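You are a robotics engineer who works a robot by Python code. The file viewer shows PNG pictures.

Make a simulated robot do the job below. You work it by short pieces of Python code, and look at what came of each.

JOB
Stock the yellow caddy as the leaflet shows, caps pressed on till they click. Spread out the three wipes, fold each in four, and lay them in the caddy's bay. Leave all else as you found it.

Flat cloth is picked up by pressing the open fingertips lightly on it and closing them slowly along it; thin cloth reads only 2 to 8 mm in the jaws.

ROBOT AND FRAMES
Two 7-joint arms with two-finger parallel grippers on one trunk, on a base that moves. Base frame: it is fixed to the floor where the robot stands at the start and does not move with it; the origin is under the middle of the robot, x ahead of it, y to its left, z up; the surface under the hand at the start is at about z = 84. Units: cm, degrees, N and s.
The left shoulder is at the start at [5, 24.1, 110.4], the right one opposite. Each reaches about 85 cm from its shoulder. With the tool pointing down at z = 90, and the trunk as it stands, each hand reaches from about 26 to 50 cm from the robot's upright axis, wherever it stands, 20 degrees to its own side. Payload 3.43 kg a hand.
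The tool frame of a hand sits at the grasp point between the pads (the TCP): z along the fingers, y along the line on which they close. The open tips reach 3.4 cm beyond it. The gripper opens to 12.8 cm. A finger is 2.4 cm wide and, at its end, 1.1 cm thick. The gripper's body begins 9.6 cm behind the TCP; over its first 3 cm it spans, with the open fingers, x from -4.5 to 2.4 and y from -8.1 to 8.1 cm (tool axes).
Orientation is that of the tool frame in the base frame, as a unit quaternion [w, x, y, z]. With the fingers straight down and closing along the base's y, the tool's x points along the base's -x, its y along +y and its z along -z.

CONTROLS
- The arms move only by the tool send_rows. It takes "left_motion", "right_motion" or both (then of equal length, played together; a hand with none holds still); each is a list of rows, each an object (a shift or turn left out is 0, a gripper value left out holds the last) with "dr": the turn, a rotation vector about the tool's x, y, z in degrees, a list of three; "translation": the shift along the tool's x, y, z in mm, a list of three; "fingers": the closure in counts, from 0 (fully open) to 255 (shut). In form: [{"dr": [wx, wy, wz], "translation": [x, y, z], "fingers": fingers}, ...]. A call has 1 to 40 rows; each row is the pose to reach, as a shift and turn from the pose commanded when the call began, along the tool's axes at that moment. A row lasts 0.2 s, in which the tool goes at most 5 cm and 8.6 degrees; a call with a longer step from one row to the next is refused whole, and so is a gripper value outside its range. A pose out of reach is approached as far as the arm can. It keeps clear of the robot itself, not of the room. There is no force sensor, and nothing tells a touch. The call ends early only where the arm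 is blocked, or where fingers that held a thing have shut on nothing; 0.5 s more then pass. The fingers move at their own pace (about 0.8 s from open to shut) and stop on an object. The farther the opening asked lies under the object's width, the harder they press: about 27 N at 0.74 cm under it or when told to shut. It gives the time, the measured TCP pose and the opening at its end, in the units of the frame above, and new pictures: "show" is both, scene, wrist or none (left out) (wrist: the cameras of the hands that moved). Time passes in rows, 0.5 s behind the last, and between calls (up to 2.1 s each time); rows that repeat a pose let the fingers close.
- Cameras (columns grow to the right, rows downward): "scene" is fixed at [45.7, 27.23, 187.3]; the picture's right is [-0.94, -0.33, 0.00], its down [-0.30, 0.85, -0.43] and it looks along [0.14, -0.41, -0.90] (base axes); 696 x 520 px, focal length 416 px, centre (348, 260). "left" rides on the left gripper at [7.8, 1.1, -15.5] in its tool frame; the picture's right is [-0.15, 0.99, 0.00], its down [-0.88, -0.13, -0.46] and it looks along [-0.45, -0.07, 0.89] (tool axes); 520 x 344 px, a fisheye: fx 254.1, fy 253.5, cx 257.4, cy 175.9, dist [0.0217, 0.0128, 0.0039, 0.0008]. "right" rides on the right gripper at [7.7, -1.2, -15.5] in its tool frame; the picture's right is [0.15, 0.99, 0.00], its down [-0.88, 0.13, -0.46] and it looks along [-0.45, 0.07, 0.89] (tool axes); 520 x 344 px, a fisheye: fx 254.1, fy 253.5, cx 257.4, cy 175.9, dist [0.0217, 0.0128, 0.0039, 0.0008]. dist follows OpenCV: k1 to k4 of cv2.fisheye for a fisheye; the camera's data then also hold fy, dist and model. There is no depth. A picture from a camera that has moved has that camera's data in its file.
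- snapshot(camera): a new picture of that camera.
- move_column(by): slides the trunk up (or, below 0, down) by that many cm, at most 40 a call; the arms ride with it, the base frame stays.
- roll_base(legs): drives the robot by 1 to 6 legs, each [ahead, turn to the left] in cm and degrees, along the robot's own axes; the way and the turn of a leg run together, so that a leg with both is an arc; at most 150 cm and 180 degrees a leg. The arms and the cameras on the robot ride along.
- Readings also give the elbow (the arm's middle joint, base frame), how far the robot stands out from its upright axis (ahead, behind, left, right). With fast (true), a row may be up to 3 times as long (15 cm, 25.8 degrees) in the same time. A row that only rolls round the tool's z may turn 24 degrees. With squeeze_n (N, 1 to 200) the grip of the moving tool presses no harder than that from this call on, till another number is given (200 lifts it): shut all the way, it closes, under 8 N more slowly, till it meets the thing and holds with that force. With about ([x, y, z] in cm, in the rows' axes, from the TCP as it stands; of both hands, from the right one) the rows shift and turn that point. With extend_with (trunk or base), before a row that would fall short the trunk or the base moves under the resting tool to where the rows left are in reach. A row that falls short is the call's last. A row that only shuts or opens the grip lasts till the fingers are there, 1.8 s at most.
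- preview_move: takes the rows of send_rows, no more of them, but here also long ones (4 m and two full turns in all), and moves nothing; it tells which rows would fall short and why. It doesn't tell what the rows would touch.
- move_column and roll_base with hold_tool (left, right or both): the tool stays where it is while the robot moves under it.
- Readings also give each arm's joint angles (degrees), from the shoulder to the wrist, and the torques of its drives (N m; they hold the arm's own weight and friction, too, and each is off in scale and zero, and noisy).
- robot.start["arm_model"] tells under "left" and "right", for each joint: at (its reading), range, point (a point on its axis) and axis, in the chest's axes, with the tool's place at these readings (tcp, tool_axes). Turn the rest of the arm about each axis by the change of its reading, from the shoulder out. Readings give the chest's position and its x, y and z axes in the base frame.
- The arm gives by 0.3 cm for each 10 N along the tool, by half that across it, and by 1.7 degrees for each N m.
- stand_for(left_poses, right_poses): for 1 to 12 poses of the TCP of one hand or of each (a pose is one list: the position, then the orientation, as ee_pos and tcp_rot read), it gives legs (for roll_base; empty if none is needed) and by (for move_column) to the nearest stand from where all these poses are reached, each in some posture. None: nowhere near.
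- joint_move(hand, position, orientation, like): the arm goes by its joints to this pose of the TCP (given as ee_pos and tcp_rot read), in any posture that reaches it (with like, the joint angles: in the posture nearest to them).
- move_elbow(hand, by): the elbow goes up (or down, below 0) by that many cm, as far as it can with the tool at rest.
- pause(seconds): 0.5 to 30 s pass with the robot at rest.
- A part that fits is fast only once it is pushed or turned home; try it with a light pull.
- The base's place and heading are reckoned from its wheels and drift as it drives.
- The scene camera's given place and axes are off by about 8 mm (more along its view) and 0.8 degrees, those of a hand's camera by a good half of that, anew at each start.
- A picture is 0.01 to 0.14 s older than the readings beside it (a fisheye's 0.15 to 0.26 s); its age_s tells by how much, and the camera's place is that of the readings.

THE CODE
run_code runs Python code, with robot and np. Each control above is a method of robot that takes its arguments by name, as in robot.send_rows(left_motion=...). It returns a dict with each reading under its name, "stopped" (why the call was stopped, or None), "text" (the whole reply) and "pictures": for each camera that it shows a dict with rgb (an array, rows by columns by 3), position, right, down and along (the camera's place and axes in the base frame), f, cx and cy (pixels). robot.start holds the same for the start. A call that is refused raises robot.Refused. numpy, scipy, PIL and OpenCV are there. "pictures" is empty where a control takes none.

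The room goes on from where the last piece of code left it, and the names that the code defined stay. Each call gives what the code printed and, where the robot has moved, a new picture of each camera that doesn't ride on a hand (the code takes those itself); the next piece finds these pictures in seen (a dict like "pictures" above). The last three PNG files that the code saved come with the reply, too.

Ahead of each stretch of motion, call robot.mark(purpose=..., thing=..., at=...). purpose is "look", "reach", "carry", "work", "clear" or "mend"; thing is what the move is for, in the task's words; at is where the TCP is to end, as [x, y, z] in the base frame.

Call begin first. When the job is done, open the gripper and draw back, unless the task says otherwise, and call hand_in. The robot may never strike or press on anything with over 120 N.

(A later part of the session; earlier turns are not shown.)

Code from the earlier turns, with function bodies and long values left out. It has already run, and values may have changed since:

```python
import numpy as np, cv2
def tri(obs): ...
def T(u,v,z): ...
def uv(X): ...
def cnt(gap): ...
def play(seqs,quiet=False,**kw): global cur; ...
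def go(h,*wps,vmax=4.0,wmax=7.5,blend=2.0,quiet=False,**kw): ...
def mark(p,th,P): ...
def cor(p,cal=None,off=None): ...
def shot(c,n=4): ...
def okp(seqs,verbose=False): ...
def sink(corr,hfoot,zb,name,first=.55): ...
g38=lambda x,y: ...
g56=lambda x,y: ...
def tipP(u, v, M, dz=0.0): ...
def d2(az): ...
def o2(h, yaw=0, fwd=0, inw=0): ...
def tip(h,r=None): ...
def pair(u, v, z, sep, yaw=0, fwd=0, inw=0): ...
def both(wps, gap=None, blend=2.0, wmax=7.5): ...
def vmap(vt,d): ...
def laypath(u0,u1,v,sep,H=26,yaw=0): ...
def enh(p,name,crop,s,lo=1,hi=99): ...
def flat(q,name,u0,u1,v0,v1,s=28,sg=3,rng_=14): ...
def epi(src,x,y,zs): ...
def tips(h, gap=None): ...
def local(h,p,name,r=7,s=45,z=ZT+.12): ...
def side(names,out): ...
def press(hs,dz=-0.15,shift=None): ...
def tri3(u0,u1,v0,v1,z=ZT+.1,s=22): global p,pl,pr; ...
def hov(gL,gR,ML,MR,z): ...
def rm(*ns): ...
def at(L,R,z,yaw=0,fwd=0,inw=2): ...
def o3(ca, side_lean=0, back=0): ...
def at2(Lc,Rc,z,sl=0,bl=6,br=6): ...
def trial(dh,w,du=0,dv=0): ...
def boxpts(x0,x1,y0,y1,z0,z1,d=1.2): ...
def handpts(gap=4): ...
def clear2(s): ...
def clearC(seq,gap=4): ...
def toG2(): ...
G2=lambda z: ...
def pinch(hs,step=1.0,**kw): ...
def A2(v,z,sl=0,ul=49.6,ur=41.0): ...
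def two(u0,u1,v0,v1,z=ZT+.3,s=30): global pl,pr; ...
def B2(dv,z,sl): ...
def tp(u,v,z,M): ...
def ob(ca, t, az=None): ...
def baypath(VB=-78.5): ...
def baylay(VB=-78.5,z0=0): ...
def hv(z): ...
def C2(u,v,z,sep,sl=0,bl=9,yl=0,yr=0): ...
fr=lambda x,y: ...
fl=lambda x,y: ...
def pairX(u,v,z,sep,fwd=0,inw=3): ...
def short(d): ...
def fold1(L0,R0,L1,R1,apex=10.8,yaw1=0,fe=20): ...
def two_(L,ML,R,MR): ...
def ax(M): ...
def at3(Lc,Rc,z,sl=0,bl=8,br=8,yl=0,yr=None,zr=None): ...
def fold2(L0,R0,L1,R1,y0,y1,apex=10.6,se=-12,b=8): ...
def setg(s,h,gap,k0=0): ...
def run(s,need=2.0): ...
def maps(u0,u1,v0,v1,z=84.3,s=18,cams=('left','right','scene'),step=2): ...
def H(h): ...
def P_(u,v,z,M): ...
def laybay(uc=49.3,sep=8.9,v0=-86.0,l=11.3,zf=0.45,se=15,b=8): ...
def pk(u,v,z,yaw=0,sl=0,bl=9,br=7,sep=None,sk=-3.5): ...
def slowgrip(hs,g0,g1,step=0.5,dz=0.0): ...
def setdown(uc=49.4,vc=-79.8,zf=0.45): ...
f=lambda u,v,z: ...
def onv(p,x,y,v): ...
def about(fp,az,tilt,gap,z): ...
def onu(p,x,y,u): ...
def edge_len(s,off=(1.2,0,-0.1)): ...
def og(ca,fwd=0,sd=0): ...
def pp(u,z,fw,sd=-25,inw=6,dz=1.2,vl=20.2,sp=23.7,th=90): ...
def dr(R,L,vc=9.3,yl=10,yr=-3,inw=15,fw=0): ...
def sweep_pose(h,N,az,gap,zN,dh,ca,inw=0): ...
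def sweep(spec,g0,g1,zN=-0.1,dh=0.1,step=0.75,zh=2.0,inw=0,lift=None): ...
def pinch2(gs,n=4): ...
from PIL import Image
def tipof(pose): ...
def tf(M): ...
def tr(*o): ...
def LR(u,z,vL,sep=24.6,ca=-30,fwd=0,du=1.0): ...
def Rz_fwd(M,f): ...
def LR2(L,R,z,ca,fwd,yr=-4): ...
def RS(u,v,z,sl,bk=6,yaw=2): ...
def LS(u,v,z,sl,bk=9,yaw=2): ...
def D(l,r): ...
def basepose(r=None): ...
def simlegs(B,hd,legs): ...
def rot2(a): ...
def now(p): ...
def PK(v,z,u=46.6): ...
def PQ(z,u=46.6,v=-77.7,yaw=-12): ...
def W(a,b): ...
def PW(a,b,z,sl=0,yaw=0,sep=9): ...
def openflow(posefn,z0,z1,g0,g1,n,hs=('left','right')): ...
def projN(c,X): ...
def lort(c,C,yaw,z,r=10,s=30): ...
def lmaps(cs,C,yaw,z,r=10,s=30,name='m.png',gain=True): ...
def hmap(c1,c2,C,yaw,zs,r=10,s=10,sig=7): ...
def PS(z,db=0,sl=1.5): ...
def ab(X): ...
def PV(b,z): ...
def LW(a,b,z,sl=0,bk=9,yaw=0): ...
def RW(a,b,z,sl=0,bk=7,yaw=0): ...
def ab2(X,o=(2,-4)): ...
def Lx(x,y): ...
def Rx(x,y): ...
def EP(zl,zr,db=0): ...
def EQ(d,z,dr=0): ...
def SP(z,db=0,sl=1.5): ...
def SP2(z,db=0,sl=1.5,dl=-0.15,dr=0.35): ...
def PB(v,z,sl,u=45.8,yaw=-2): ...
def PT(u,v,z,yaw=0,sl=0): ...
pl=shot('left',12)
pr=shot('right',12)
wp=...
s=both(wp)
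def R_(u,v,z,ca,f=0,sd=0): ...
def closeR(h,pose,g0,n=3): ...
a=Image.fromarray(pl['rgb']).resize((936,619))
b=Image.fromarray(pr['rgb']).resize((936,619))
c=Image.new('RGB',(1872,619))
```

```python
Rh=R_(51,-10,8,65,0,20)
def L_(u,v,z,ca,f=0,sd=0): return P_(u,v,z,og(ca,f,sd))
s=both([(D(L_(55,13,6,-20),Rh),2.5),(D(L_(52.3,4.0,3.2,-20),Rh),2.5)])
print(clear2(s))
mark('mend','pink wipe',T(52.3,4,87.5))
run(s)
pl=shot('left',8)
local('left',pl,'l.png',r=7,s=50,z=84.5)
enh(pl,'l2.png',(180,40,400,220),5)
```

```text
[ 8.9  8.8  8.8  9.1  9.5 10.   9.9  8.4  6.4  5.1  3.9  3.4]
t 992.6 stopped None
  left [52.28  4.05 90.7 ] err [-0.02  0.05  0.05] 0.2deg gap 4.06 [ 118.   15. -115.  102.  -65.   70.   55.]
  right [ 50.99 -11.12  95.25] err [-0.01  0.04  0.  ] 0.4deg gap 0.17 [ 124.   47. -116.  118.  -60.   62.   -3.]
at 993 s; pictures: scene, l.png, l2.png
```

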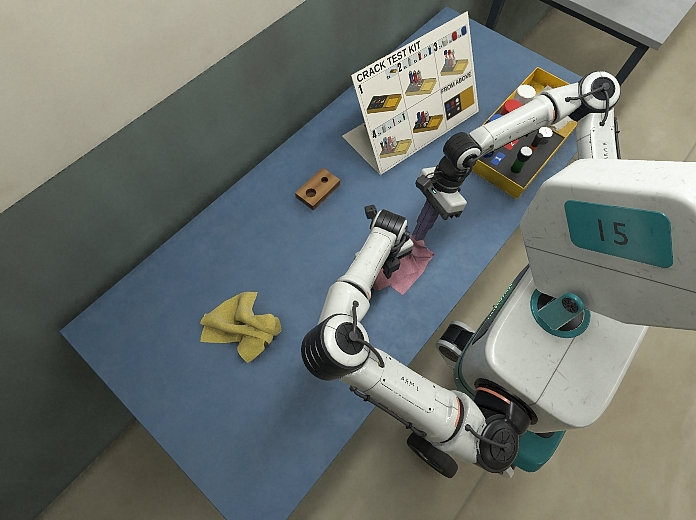

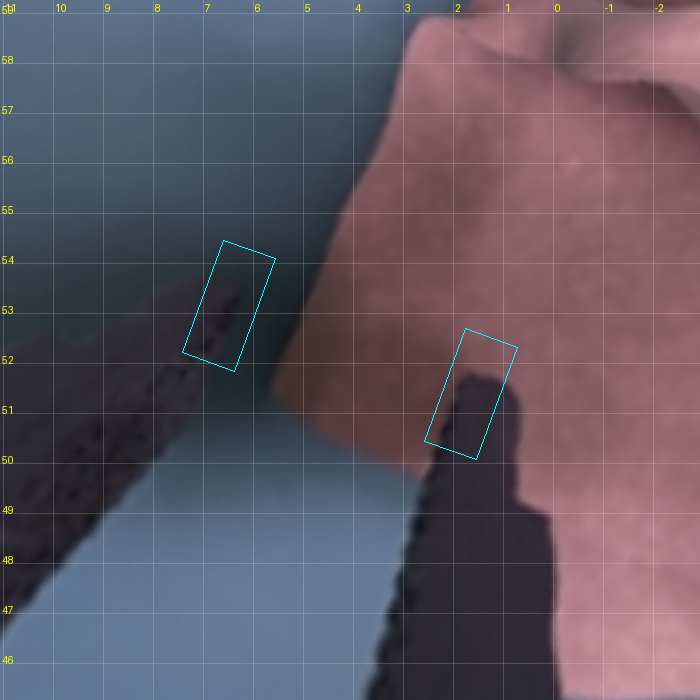

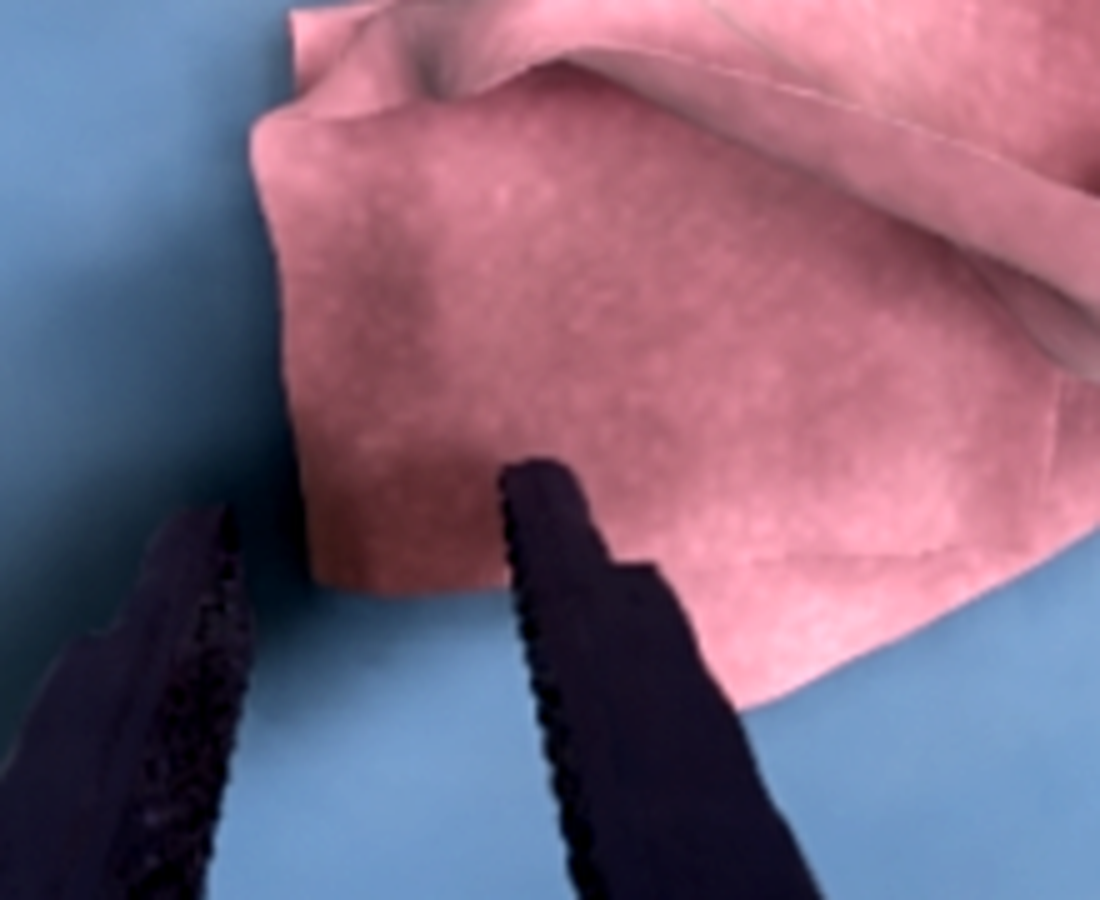

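```python
go('left',(*L_(52.2,3.8,0.38,-20),3.6,1.2))
P,M=L_(52.2,3.8,0.36,-20)
play({'left':[(P,M,cnt(1.8)),(P-np.array([0,0,0.02]),M,255)]})
s=both([(D(L_(52.3,4.0,2.5,-22),Rh),1.0),(D(L_(53,6,8.5,-45),R_(52,-11,9,70,0,14)),1.8)]); print(clear2(s)); run(s)
maps(38,66,-16,12,z=84.3,cams=('left','right','scene'),s=22)
a=Image.fromarray(pl['rgb']).resize((936,619));b=Image.fromarray(pr['rgb']).resize((936,619))
c=Image.new('RGB',(1872,619));c.paste(a,(0,0));c.paste(b,(936,0));c.save('w.png')
```

```text
t 994.3 stopped None
  left [52.15  3.83 87.87] err [-0.05  0.03  0.04] 0.2deg gap 3.44 [ 116.   14. -117.  102.  -68.   67.   56.]
  right [ 50.99 -11.12  95.25] err [-0.01  0.04  0.  ] 0.4deg gap 0.17 [ 124.   47. -116.  118.  -60.   62.   -3.]
t 996.3 stopped None
  left [52.16  3.81 87.78] err [-0.04  0.01 -0.01] 0.2deg gap 0.34 [ 116.   14. -117.  102.  -68.   67.   56.]
  right [ 50.98 -11.13  95.24] err [-0.02  0.04 -0.01] 0.4deg gap 0.17 [ 124.   47. -116.  118.  -60.   62.   -3.]
[3.  3.  3.4 3.6 3.2 3.  3.1 2.9]
t 998.3 stopped None
  left [52.99  6.12 96.03] err [-0.01  0.12  0.08] 0.2deg gap 0.34 [ 120.   20. -109.  100.  -63.   78.   26.]
  right [ 51.99 -11.86  96.37] err [-0.01 -0.04  0.02] 0.3deg gap 0.17 [ 125.   43. -116.  114.  -60.   68.   -7.]
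at 998 s; pictures: scene, abc.png, w.png
```

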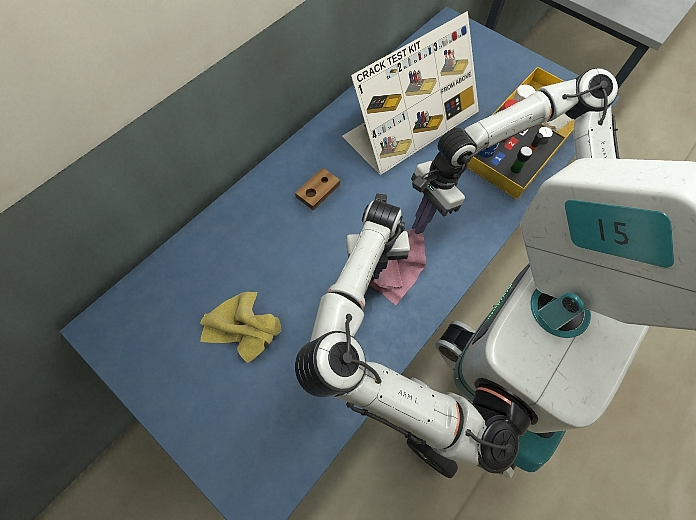

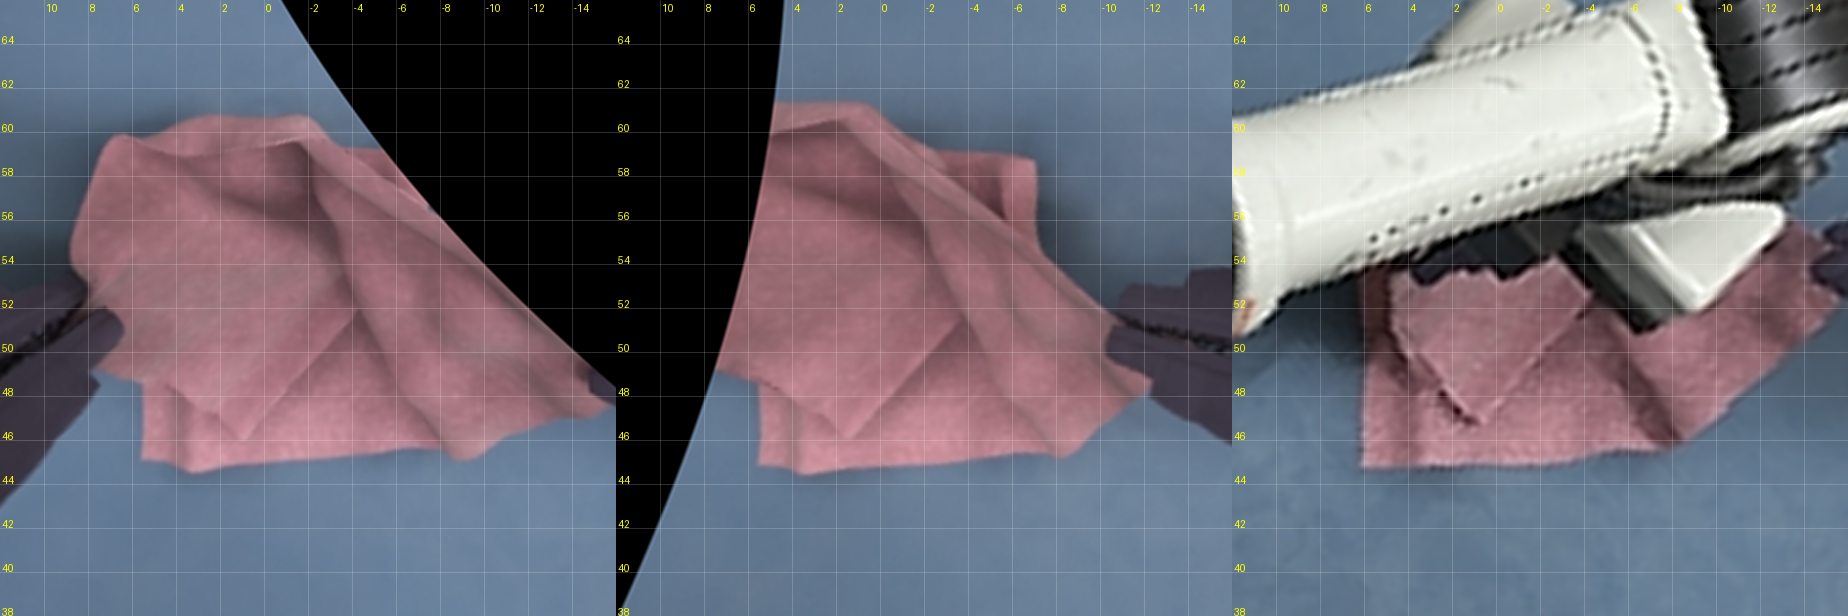

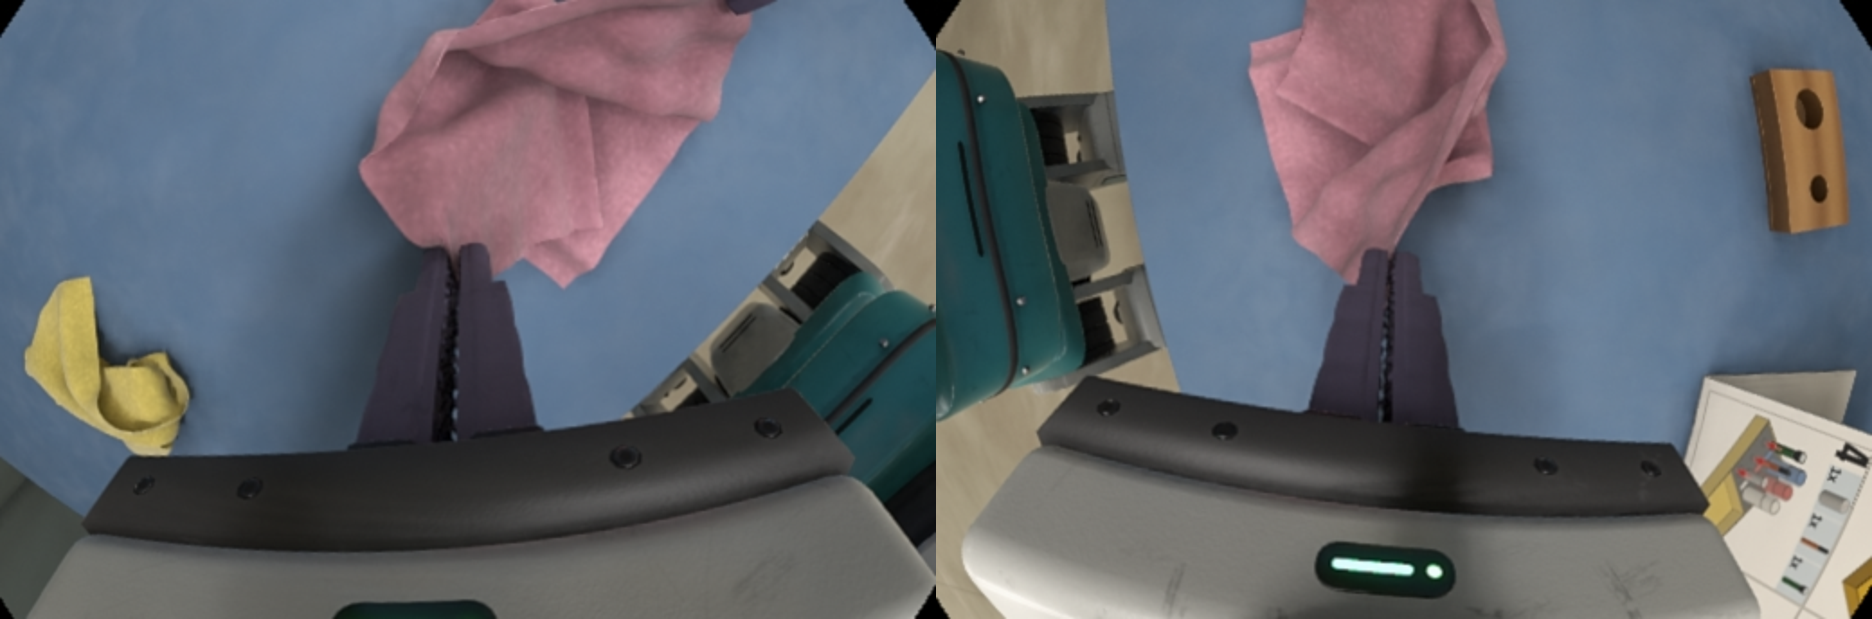

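```python
s=both([(D(L_(50,9,19,-70),R_(50,-11.5,19,80,0,6)),2.5)]); print(clear2(s)); run(s)
pl=shot('left',4);pr=shot('right',4);ps=shot('scene',8)
a=Image.fromarray(pl['rgb']).resize((936,619));b=Image.fromarray(pr['rgb']).resize((936,619))
c=Image.new('RGB',(1872,619));c.paste(a,(0,0));c.paste(b,(936,0));c.save('w.png')
enh(ps,'s.png',(340,190,470,320),7)
```

```text
[2.7 2.2 1.8 1.5 1.3 1.2 1.3]
NOT RUN True 1.2
at 998 s; pictures: scene, w.png, s.png
```

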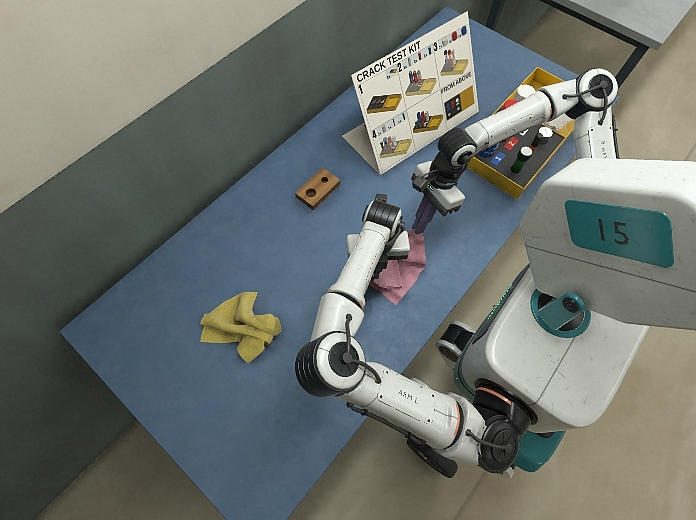

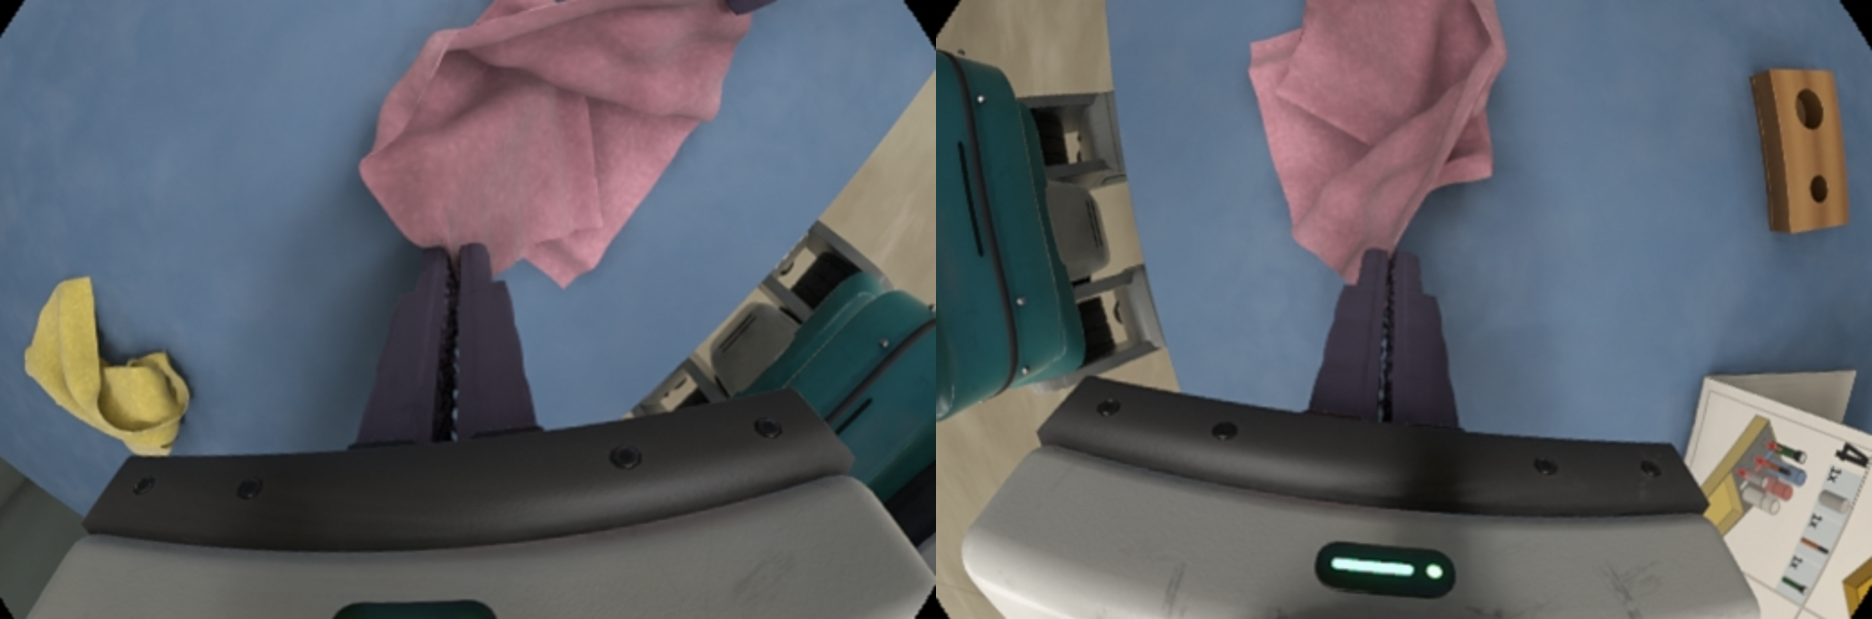

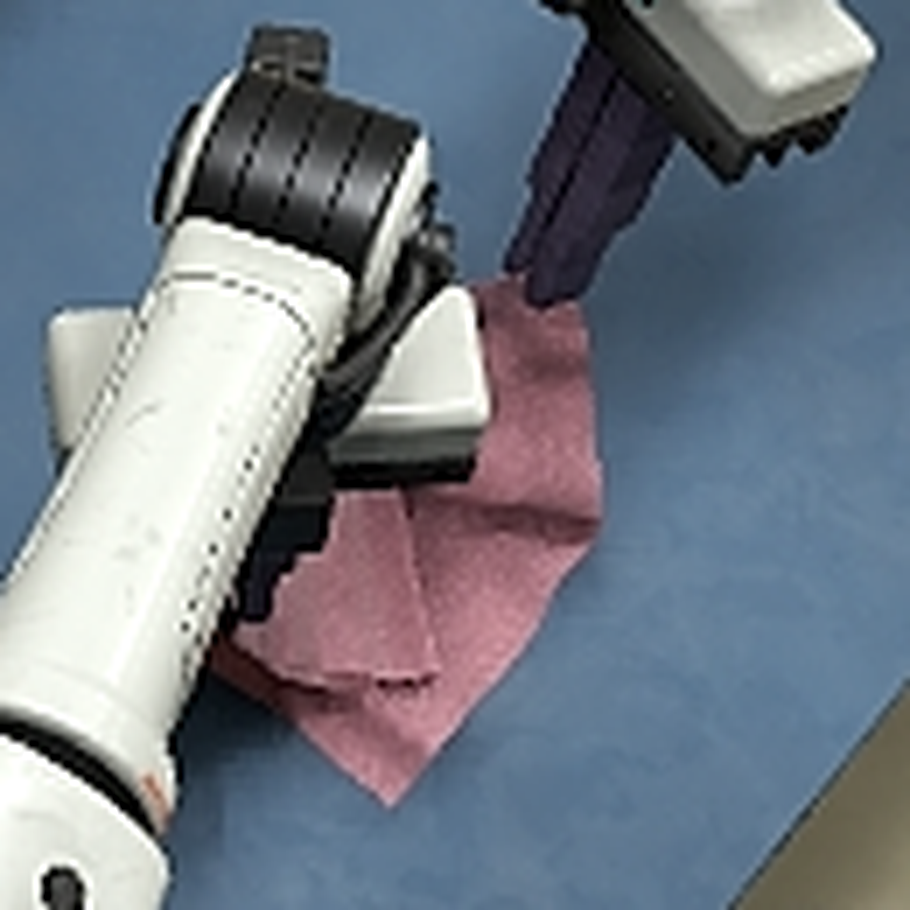

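```python
s=both([(D(L_(50,9,19,-65,0,-6),R_(50,-11.5,19,78,0,12)),2.5)]); print(clear2(s)); run(s)
pl=shot('left',4);pr=shot('right',4);ps=shot('scene',8)
a=Image.fromarray(pl['rgb']).resize((936,619));b=Image.fromarray(pr['rgb']).resize((936,619))
c=Image.new('RGB',(1872,619));c.paste(a,(0,0));c.paste(b,(936,0));c.save('w.png')
enh(ps,'s.png',(340,190,470,320),7)
```

```text
[3.  3.2 3.6 4.1 4.6 5.1 5.2]
t 1000.2 stopped None
  left [ 49.96   9.39 106.47] err [-0.04  0.03  0.04] 0.4deg gap 0.34 [127.  31. -99. 103. -54.  89.   4.]
  right [ 49.96 -12.21 106.38] err [-0.04 -0.01  0.  ] 0.2deg gap 0.17 [ 135.   42. -108.  109.  -50.   82.  -14.]
at 1001 s; pictures: scene, w.png, s.png
```

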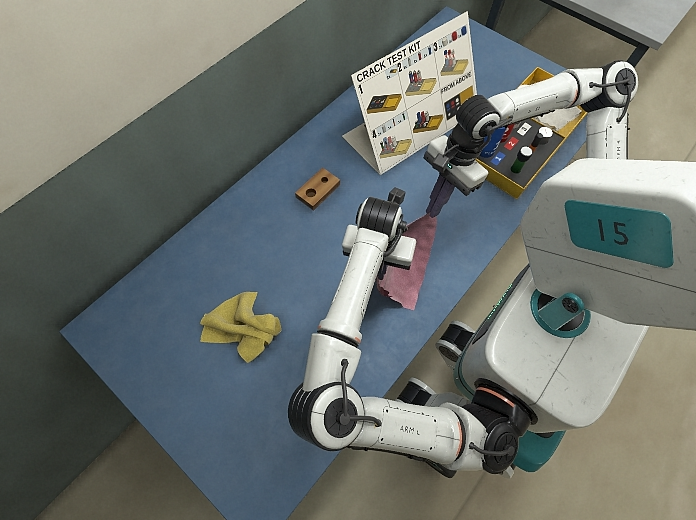

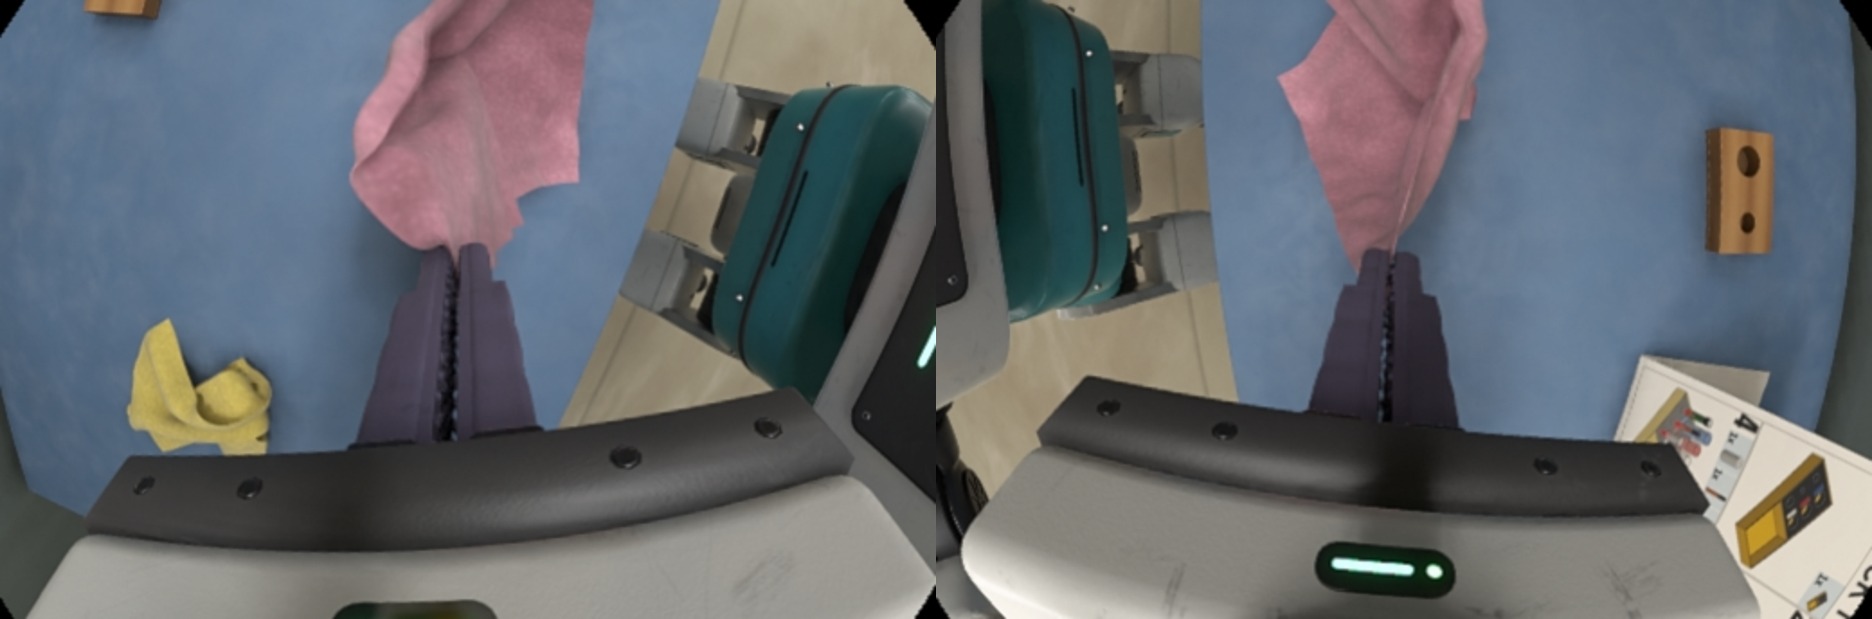

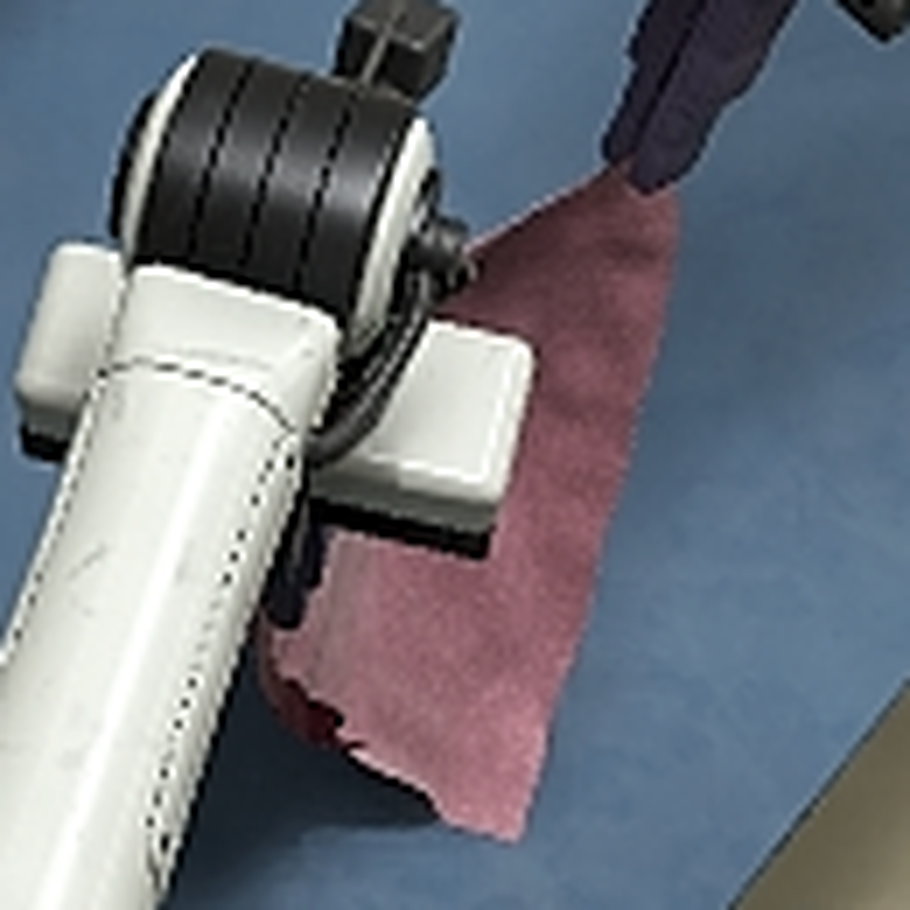

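```python
cl,cr,cs=cor(pl),cor(pr),cor(ps)
X=tri([(cl,578/1.8,182/1.8),(cr,(1278-936)/1.8,77/1.8),(cs,340+520/7,190+840/7)]); print(uv(X[0]),X[1])
X=tri([(cl,518/1.8,199/1.8),(cs,340+430/7,190+800/7)]); print(uv(X[0]),X[1])
```

```text
[40.35  3.71 83.48] [0.08, 0.02, 0.09]
[44.38  6.   85.55] [1.07, 1.07]
at 1001 s; pictures: none, as the robot has not moved
```

```python
Rh=R_(55,-14,8,85,0,14)
s=both([(D(L_(55,10.5,11,-65,0,-6),R_(53.5,-13,12,82,0,13)),2.2),(D(L_(58.5,9.5,4,-60,0,-4),Rh),2.0)]); print(clear2(s)); run(s)
s=both([(D(L_(58.8,9.8,4.2,-60,0,-4),Rh),1.0)]); setg(s,'left',4.2); run(s)
s=both([(D(L_(58,10.5,8.5,-60,0,-4),Rh),2.0),(D(L_(48,6,8,-52),Rh),3.0),(D(L_(43.5,3.5,5,-47),Rh),2.5)]); print(clear2(s)); run(s)
maps(36,66,-18,16,z=84.2,cams=('left','right','scene'),s=18)
local('left',pl,'l.png',r=7,s=45,z=84.2)
```

```text
[5.5 6.1 6.9 7.7 8.4 8.9 9.  9.1 9.1 9.2 9.2]
t 1003.2 stopped None
  left [58.51  9.79 91.43] err [ 0.01  0.05 -0.01] 0.1deg gap 0.34 [ 111.   26. -110.   94.  -70.   75.    1.]
  right [ 55.02 -14.8   95.42] err [0.02 0.02 0.07] 0.1deg gap 0.17 [ 121.   46. -114.  109.  -63.   71.  -29.]
t 1004.3 stopped None
  left [58.78 10.09 91.64] err [-0.02  0.05 -0.  ] 0.2deg gap 4.23 [ 111.   26. -110.   93.  -69.   76.    0.]
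  right [ 54.98 -14.79  95.39] err [-0.02  0.03  0.04] 0.1deg gap 0.17 [ 121.   46. -114.  109.  -63.   71.  -28.]
[9.6 9.6 9.5 8.7 7.2 5.7 4.3 3.7 4.  4.2 4.3]
t 1007.0 stopped None
  left [43.42  3.6  92.51] err [-0.08  0.1   0.06] 0.3deg gap 4.23 [ 121.   18. -108.  118.  -66.   71.   44.]
  right [ 54.99 -14.79  95.39] err [-0.01  0.04  0.04] 0.1deg gap 0.17 [ 121.   46. -114.  109.  -63.   71.  -28.]
at 1007 s; pictures: scene, abc.png, l.png
```

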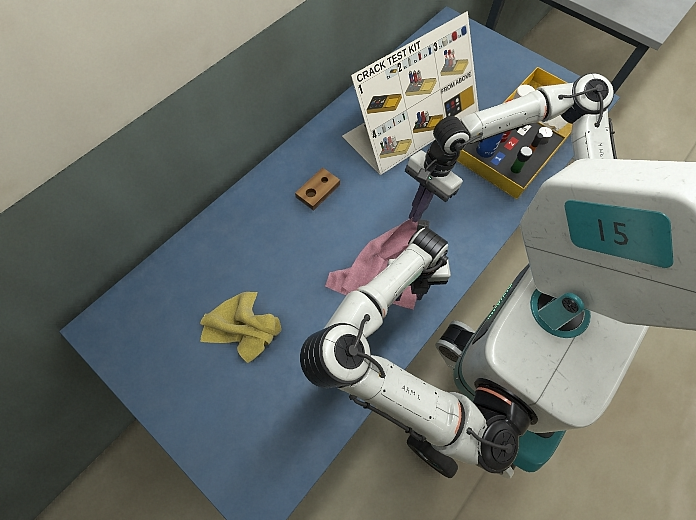

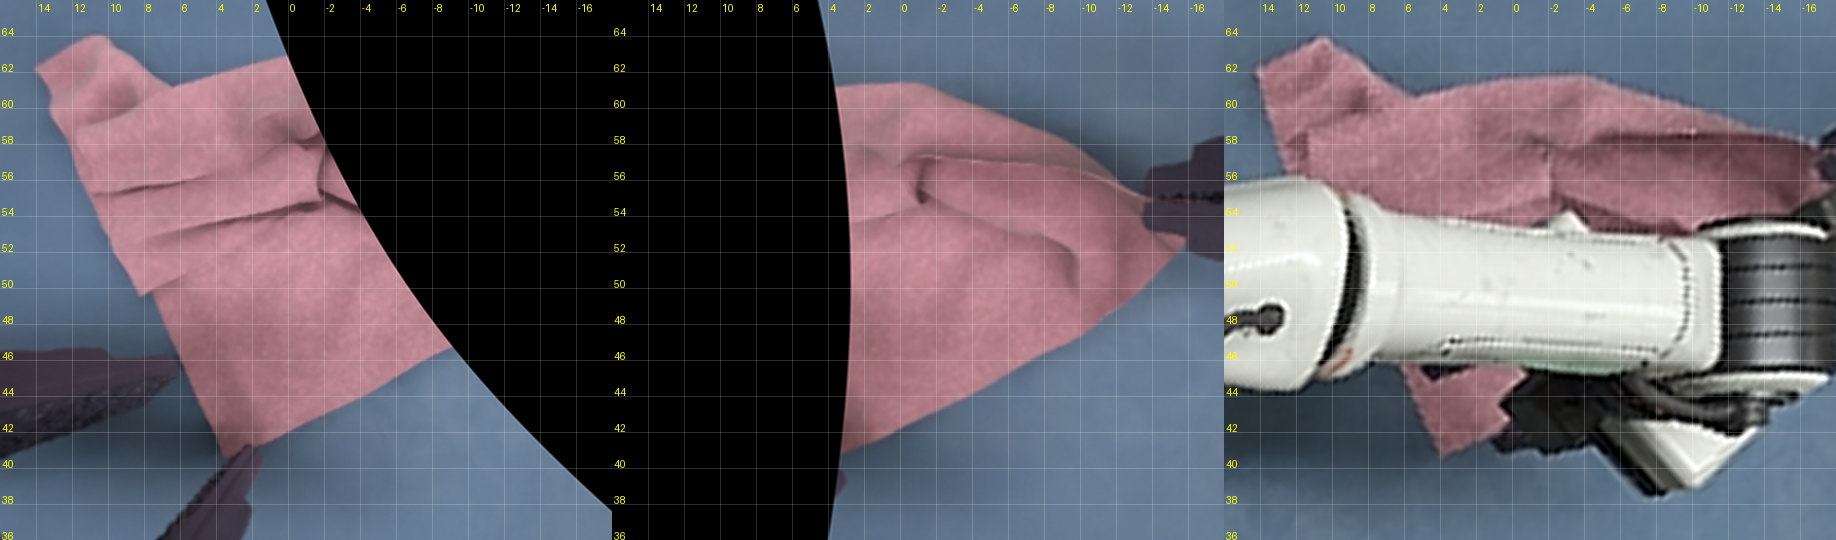

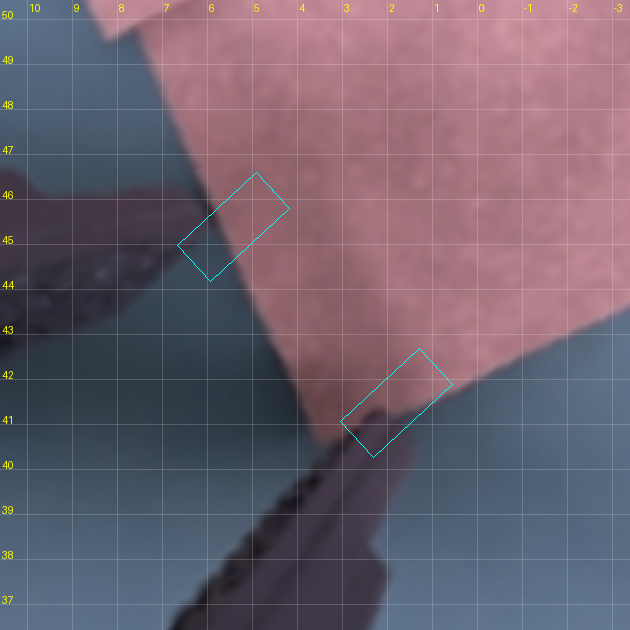

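```python
s=both([(D(L_(42.65,2.65,1.3,-66),Rh),1.6)]); run(s)
press(('left',),-0.2)
pinch2({'left':4.2},3)
wp=[(D(L_(42.7,2.8,2.5,-66),Rh),1.0),
    (D(L_(44,7,12,-78,0,-3),R_(50,-13,13,60,0,8)),2.5),
    (D(L_(42,10.5,22,-88,0,-2),R_(43,-12.2,22,40,0,3)),2.5),
    (D(L_(40.5,11.3,31,-90,0,-2),R_(40.5,-12.1,31,30,0,2)),2.2)]
s=both(wp); print(clear2(s)); mark('mend','pink wipe',T(40.5,11.3,118)); run(s)
pl=shot('left',4);pr=shot('right',4)
a=Image.fromarray(pl['rgb']).resize((936,619));b=Image.fromarray(pr['rgb']).resize((936,619))
c=Image.new('RGB',(1872,619));c.paste(a,(0,0));c.paste(b,(936,0));c.save('w.png')
```

```text
t 1008.2 stopped None
  left [42.59  2.72 88.74] err [-0.06  0.07 -0.01] 0.2deg gap 4.23 [ 116.   15. -109.  120.  -73.   68.   30.]
  right [ 54.98 -14.8   95.37] err [-0.02  0.02  0.02] 0.1deg gap 0.17 [ 121.   46. -114.  109.  -63.   71.  -28.]
t 1009.3 stopped None
  left [42.58  2.7  87.5 ] err [-0.07  0.05  0.25] 0.3deg gap 4.23 [ 115.   14. -111.  120.  -75.   67.   31.]
  right [ 54.97 -14.79  95.4 ] err [-0.03  0.03  0.05] 0.1deg gap 0.17 [ 121.   46. -114.  109.  -63.   71.  -28.]
t 1012.3 stopped None
  left [42.63  2.69 87.51] err [-0.02  0.04  0.26] 0.4deg gap 0.95 [ 115.   14. -111.  120.  -75.   67.   31.]
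  right [ 54.97 -14.8   95.39] err [-0.03  0.02  0.04] 0.1deg gap 0.17 [ 121.   46. -114.  109.  -63.   71.  -28.]
[6.2 5.6 4.9 4.3 3.9 4.1 4.3 4.6 4.8 5.  5.3 5.4 5.4 5.5 5.5 5.5 5.5 5.6]
t 1016.3 stopped None
  left [ 40.52  11.47 118.5 ] err [0.02 0.05 0.05] 0.2deg gap 0.92 [138.  32. -84. 101. -41. 107. -11.]
  right [ 40.53 -12.25 118.45] err [ 0.03 -0.03  0.  ] 0.3deg gap 0.17 [ 157.   34. -107.  104.  -32.   99.   38.]
at 1017 s; pictures: scene, w.png
```

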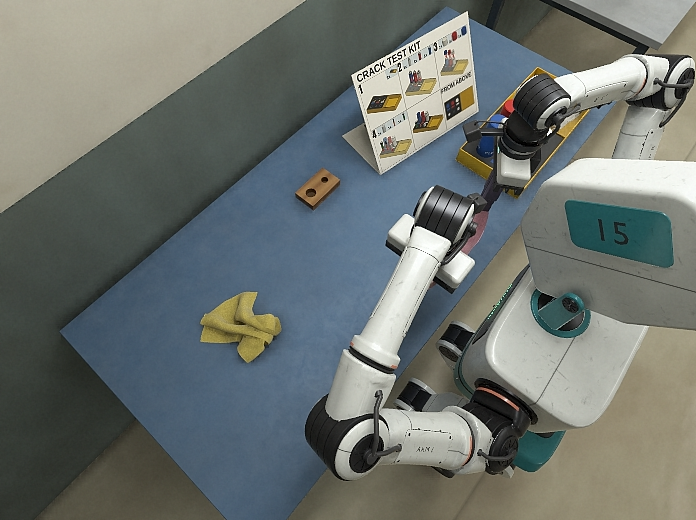

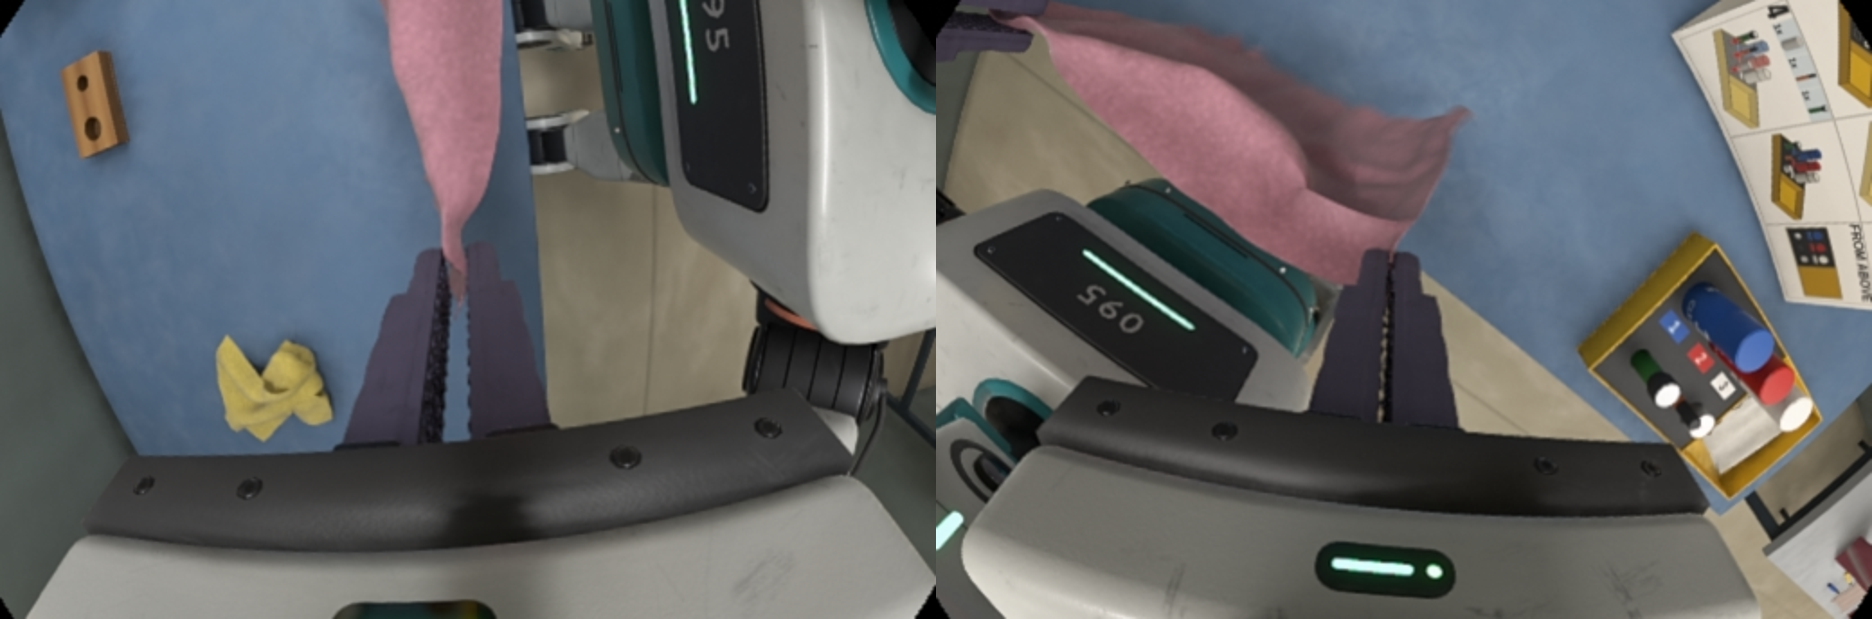

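```python
def LR3(u,z,fwd,caR,sep=24.1,vc=-0.4,du=0.0,caL=-90):
    return two_((u,vc+sep/2,z),Rz_fwd(og(caL,0,-2),fwd),(u+du,vc-sep/2,z),Rz_fwd(og(caR,0,2),fwd))
wp=[(LR3(42,27.8,0,35),2.0),(LR3(48.5,24.8,0,40),2.0),(LR3(53,21.5,3,45),2.2),(LR3(59.5,15.5,9,50),2.4),(LR3(65,8.5,14,50),2.0)]
s=both(wp); print(clear2(s))
mark('mend','pink wipe',T(65,11.6,96))
run(s)
maps(35,72,-22,22,z=84.2,cams=('scene','left','right'),s=14)
a=Image.fromarray(pl['rgb']).resize((936,619));b=Image.fromarray(pr['rgb']).resize((936,619))
c=Image.new('RGB',(1872,619));c.paste(a,(0,0));c.paste(b,(936,0));c.save('w.png')
```

```text
[5.7 6.1 6.4 6.4 6.5 6.4 6.1 5.9 5.6 5.4 5.3 5.1 5.1 5.1 5.1 5.1 5.1 5.1]
t 1021.2 stopped None
  left [64.19 11.79 95.85] err [0.01 0.03 0.  ] 0.2deg gap 0.9 [ 111.   29. -103.   93.  -83.   78.  -28.]
  right [ 64.2  -12.47  95.79] err [ 0.02  0.1  -0.06] 0.1deg gap 0.17 [ 125.   28. -122.   97.  -72.   66.   11.]
at 1021 s; pictures: scene, abc.png, w.png
```

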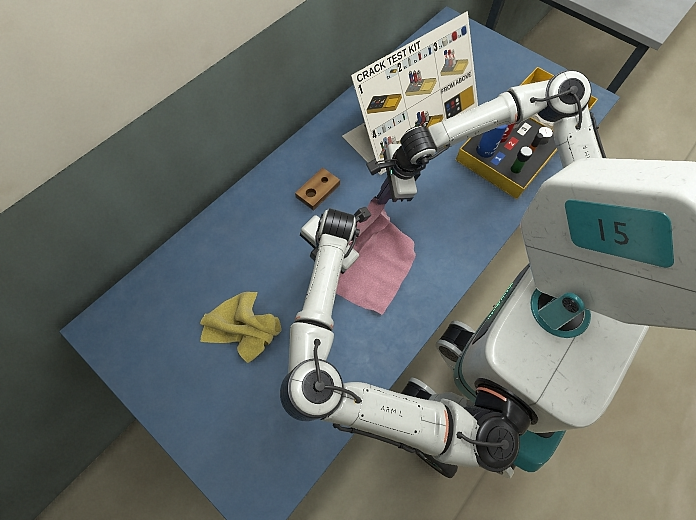

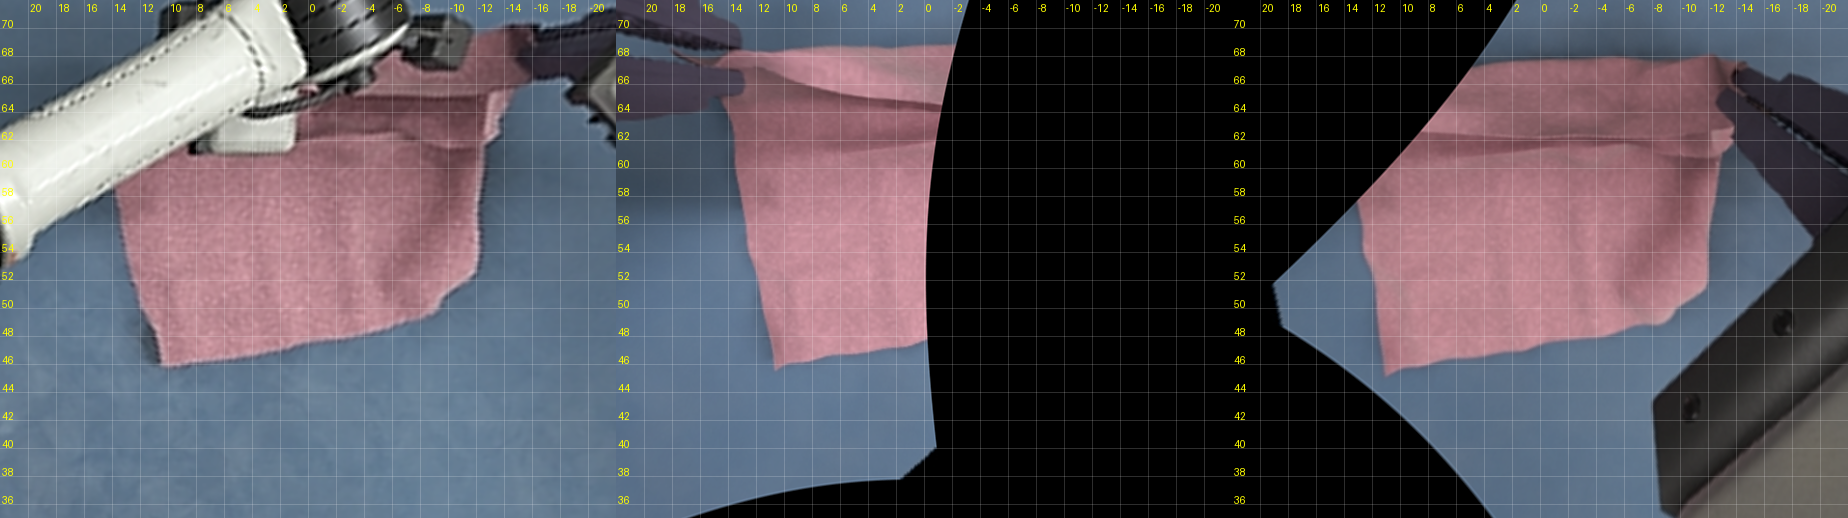

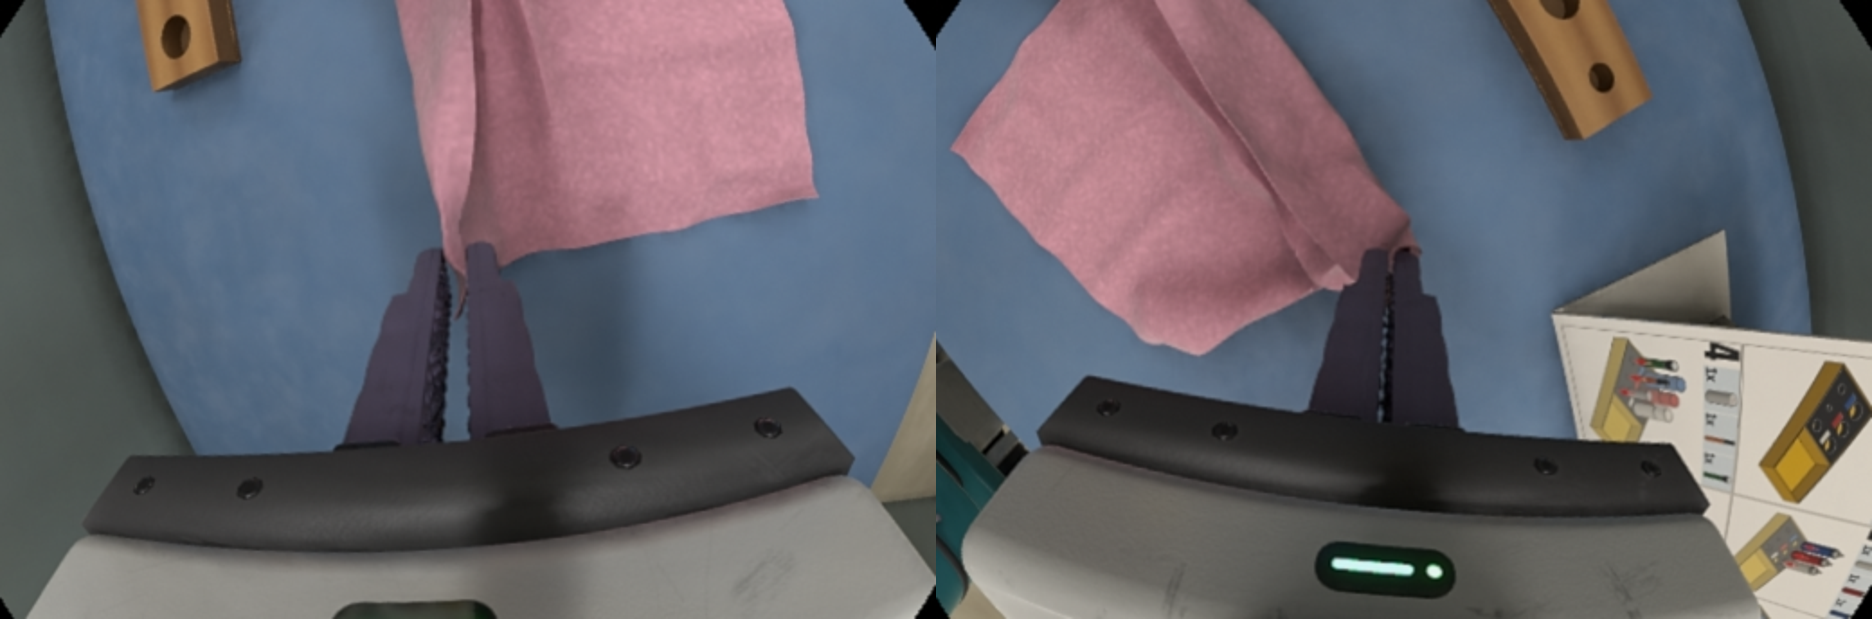

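```python
for caE in (-80,-70,-60):
    wp=[(LR3(55,18,6,20),3.0),(LR3(45,27,0,-30),3.0),(LR3(40.5,31,0,caE),2.5)]
    lay=[(LR3(42,27.8,0,caE),2.0),(LR3(48.5,24.8,0,caE),2.0),(LR3(53,21.5,3,caE),2.2),(LR3(59.5,15.5,9,caE),2.4),(LR3(65,8.5,14,caE),2.0)]
    s=both(wp); ok=okp(both(wp+lay)); print(caE,ok,min(clear2(s)))
    if ok: break
if ok:
    run(s)
    pl=shot('left',4);pr=shot('right',4)
    a=Image.fromarray(pl['rgb']).resize((936,619));b=Image.fromarray(pr['rgb']).resize((936,619))
    c=Image.new('RGB',(1872,619));c.paste(a,(0,0));c.paste(b,(936,0));c.save('w.png')
```

```text
-80 True 5.3
t 1025.9 stopped None
  left [ 40.53  11.81 118.49] err [0.03 0.04 0.04] 0.1deg gap 0.22 [137.  33. -84. 102. -41. 108. -11.]
  right [ 40.54 -12.6  118.45] err [ 0.04 -0.03  0.  ] 0.2deg gap 0.17 [ 161.   33. -112.  104.  -30.   98.  145.]
at 1026 s; pictures: scene, w.png
```

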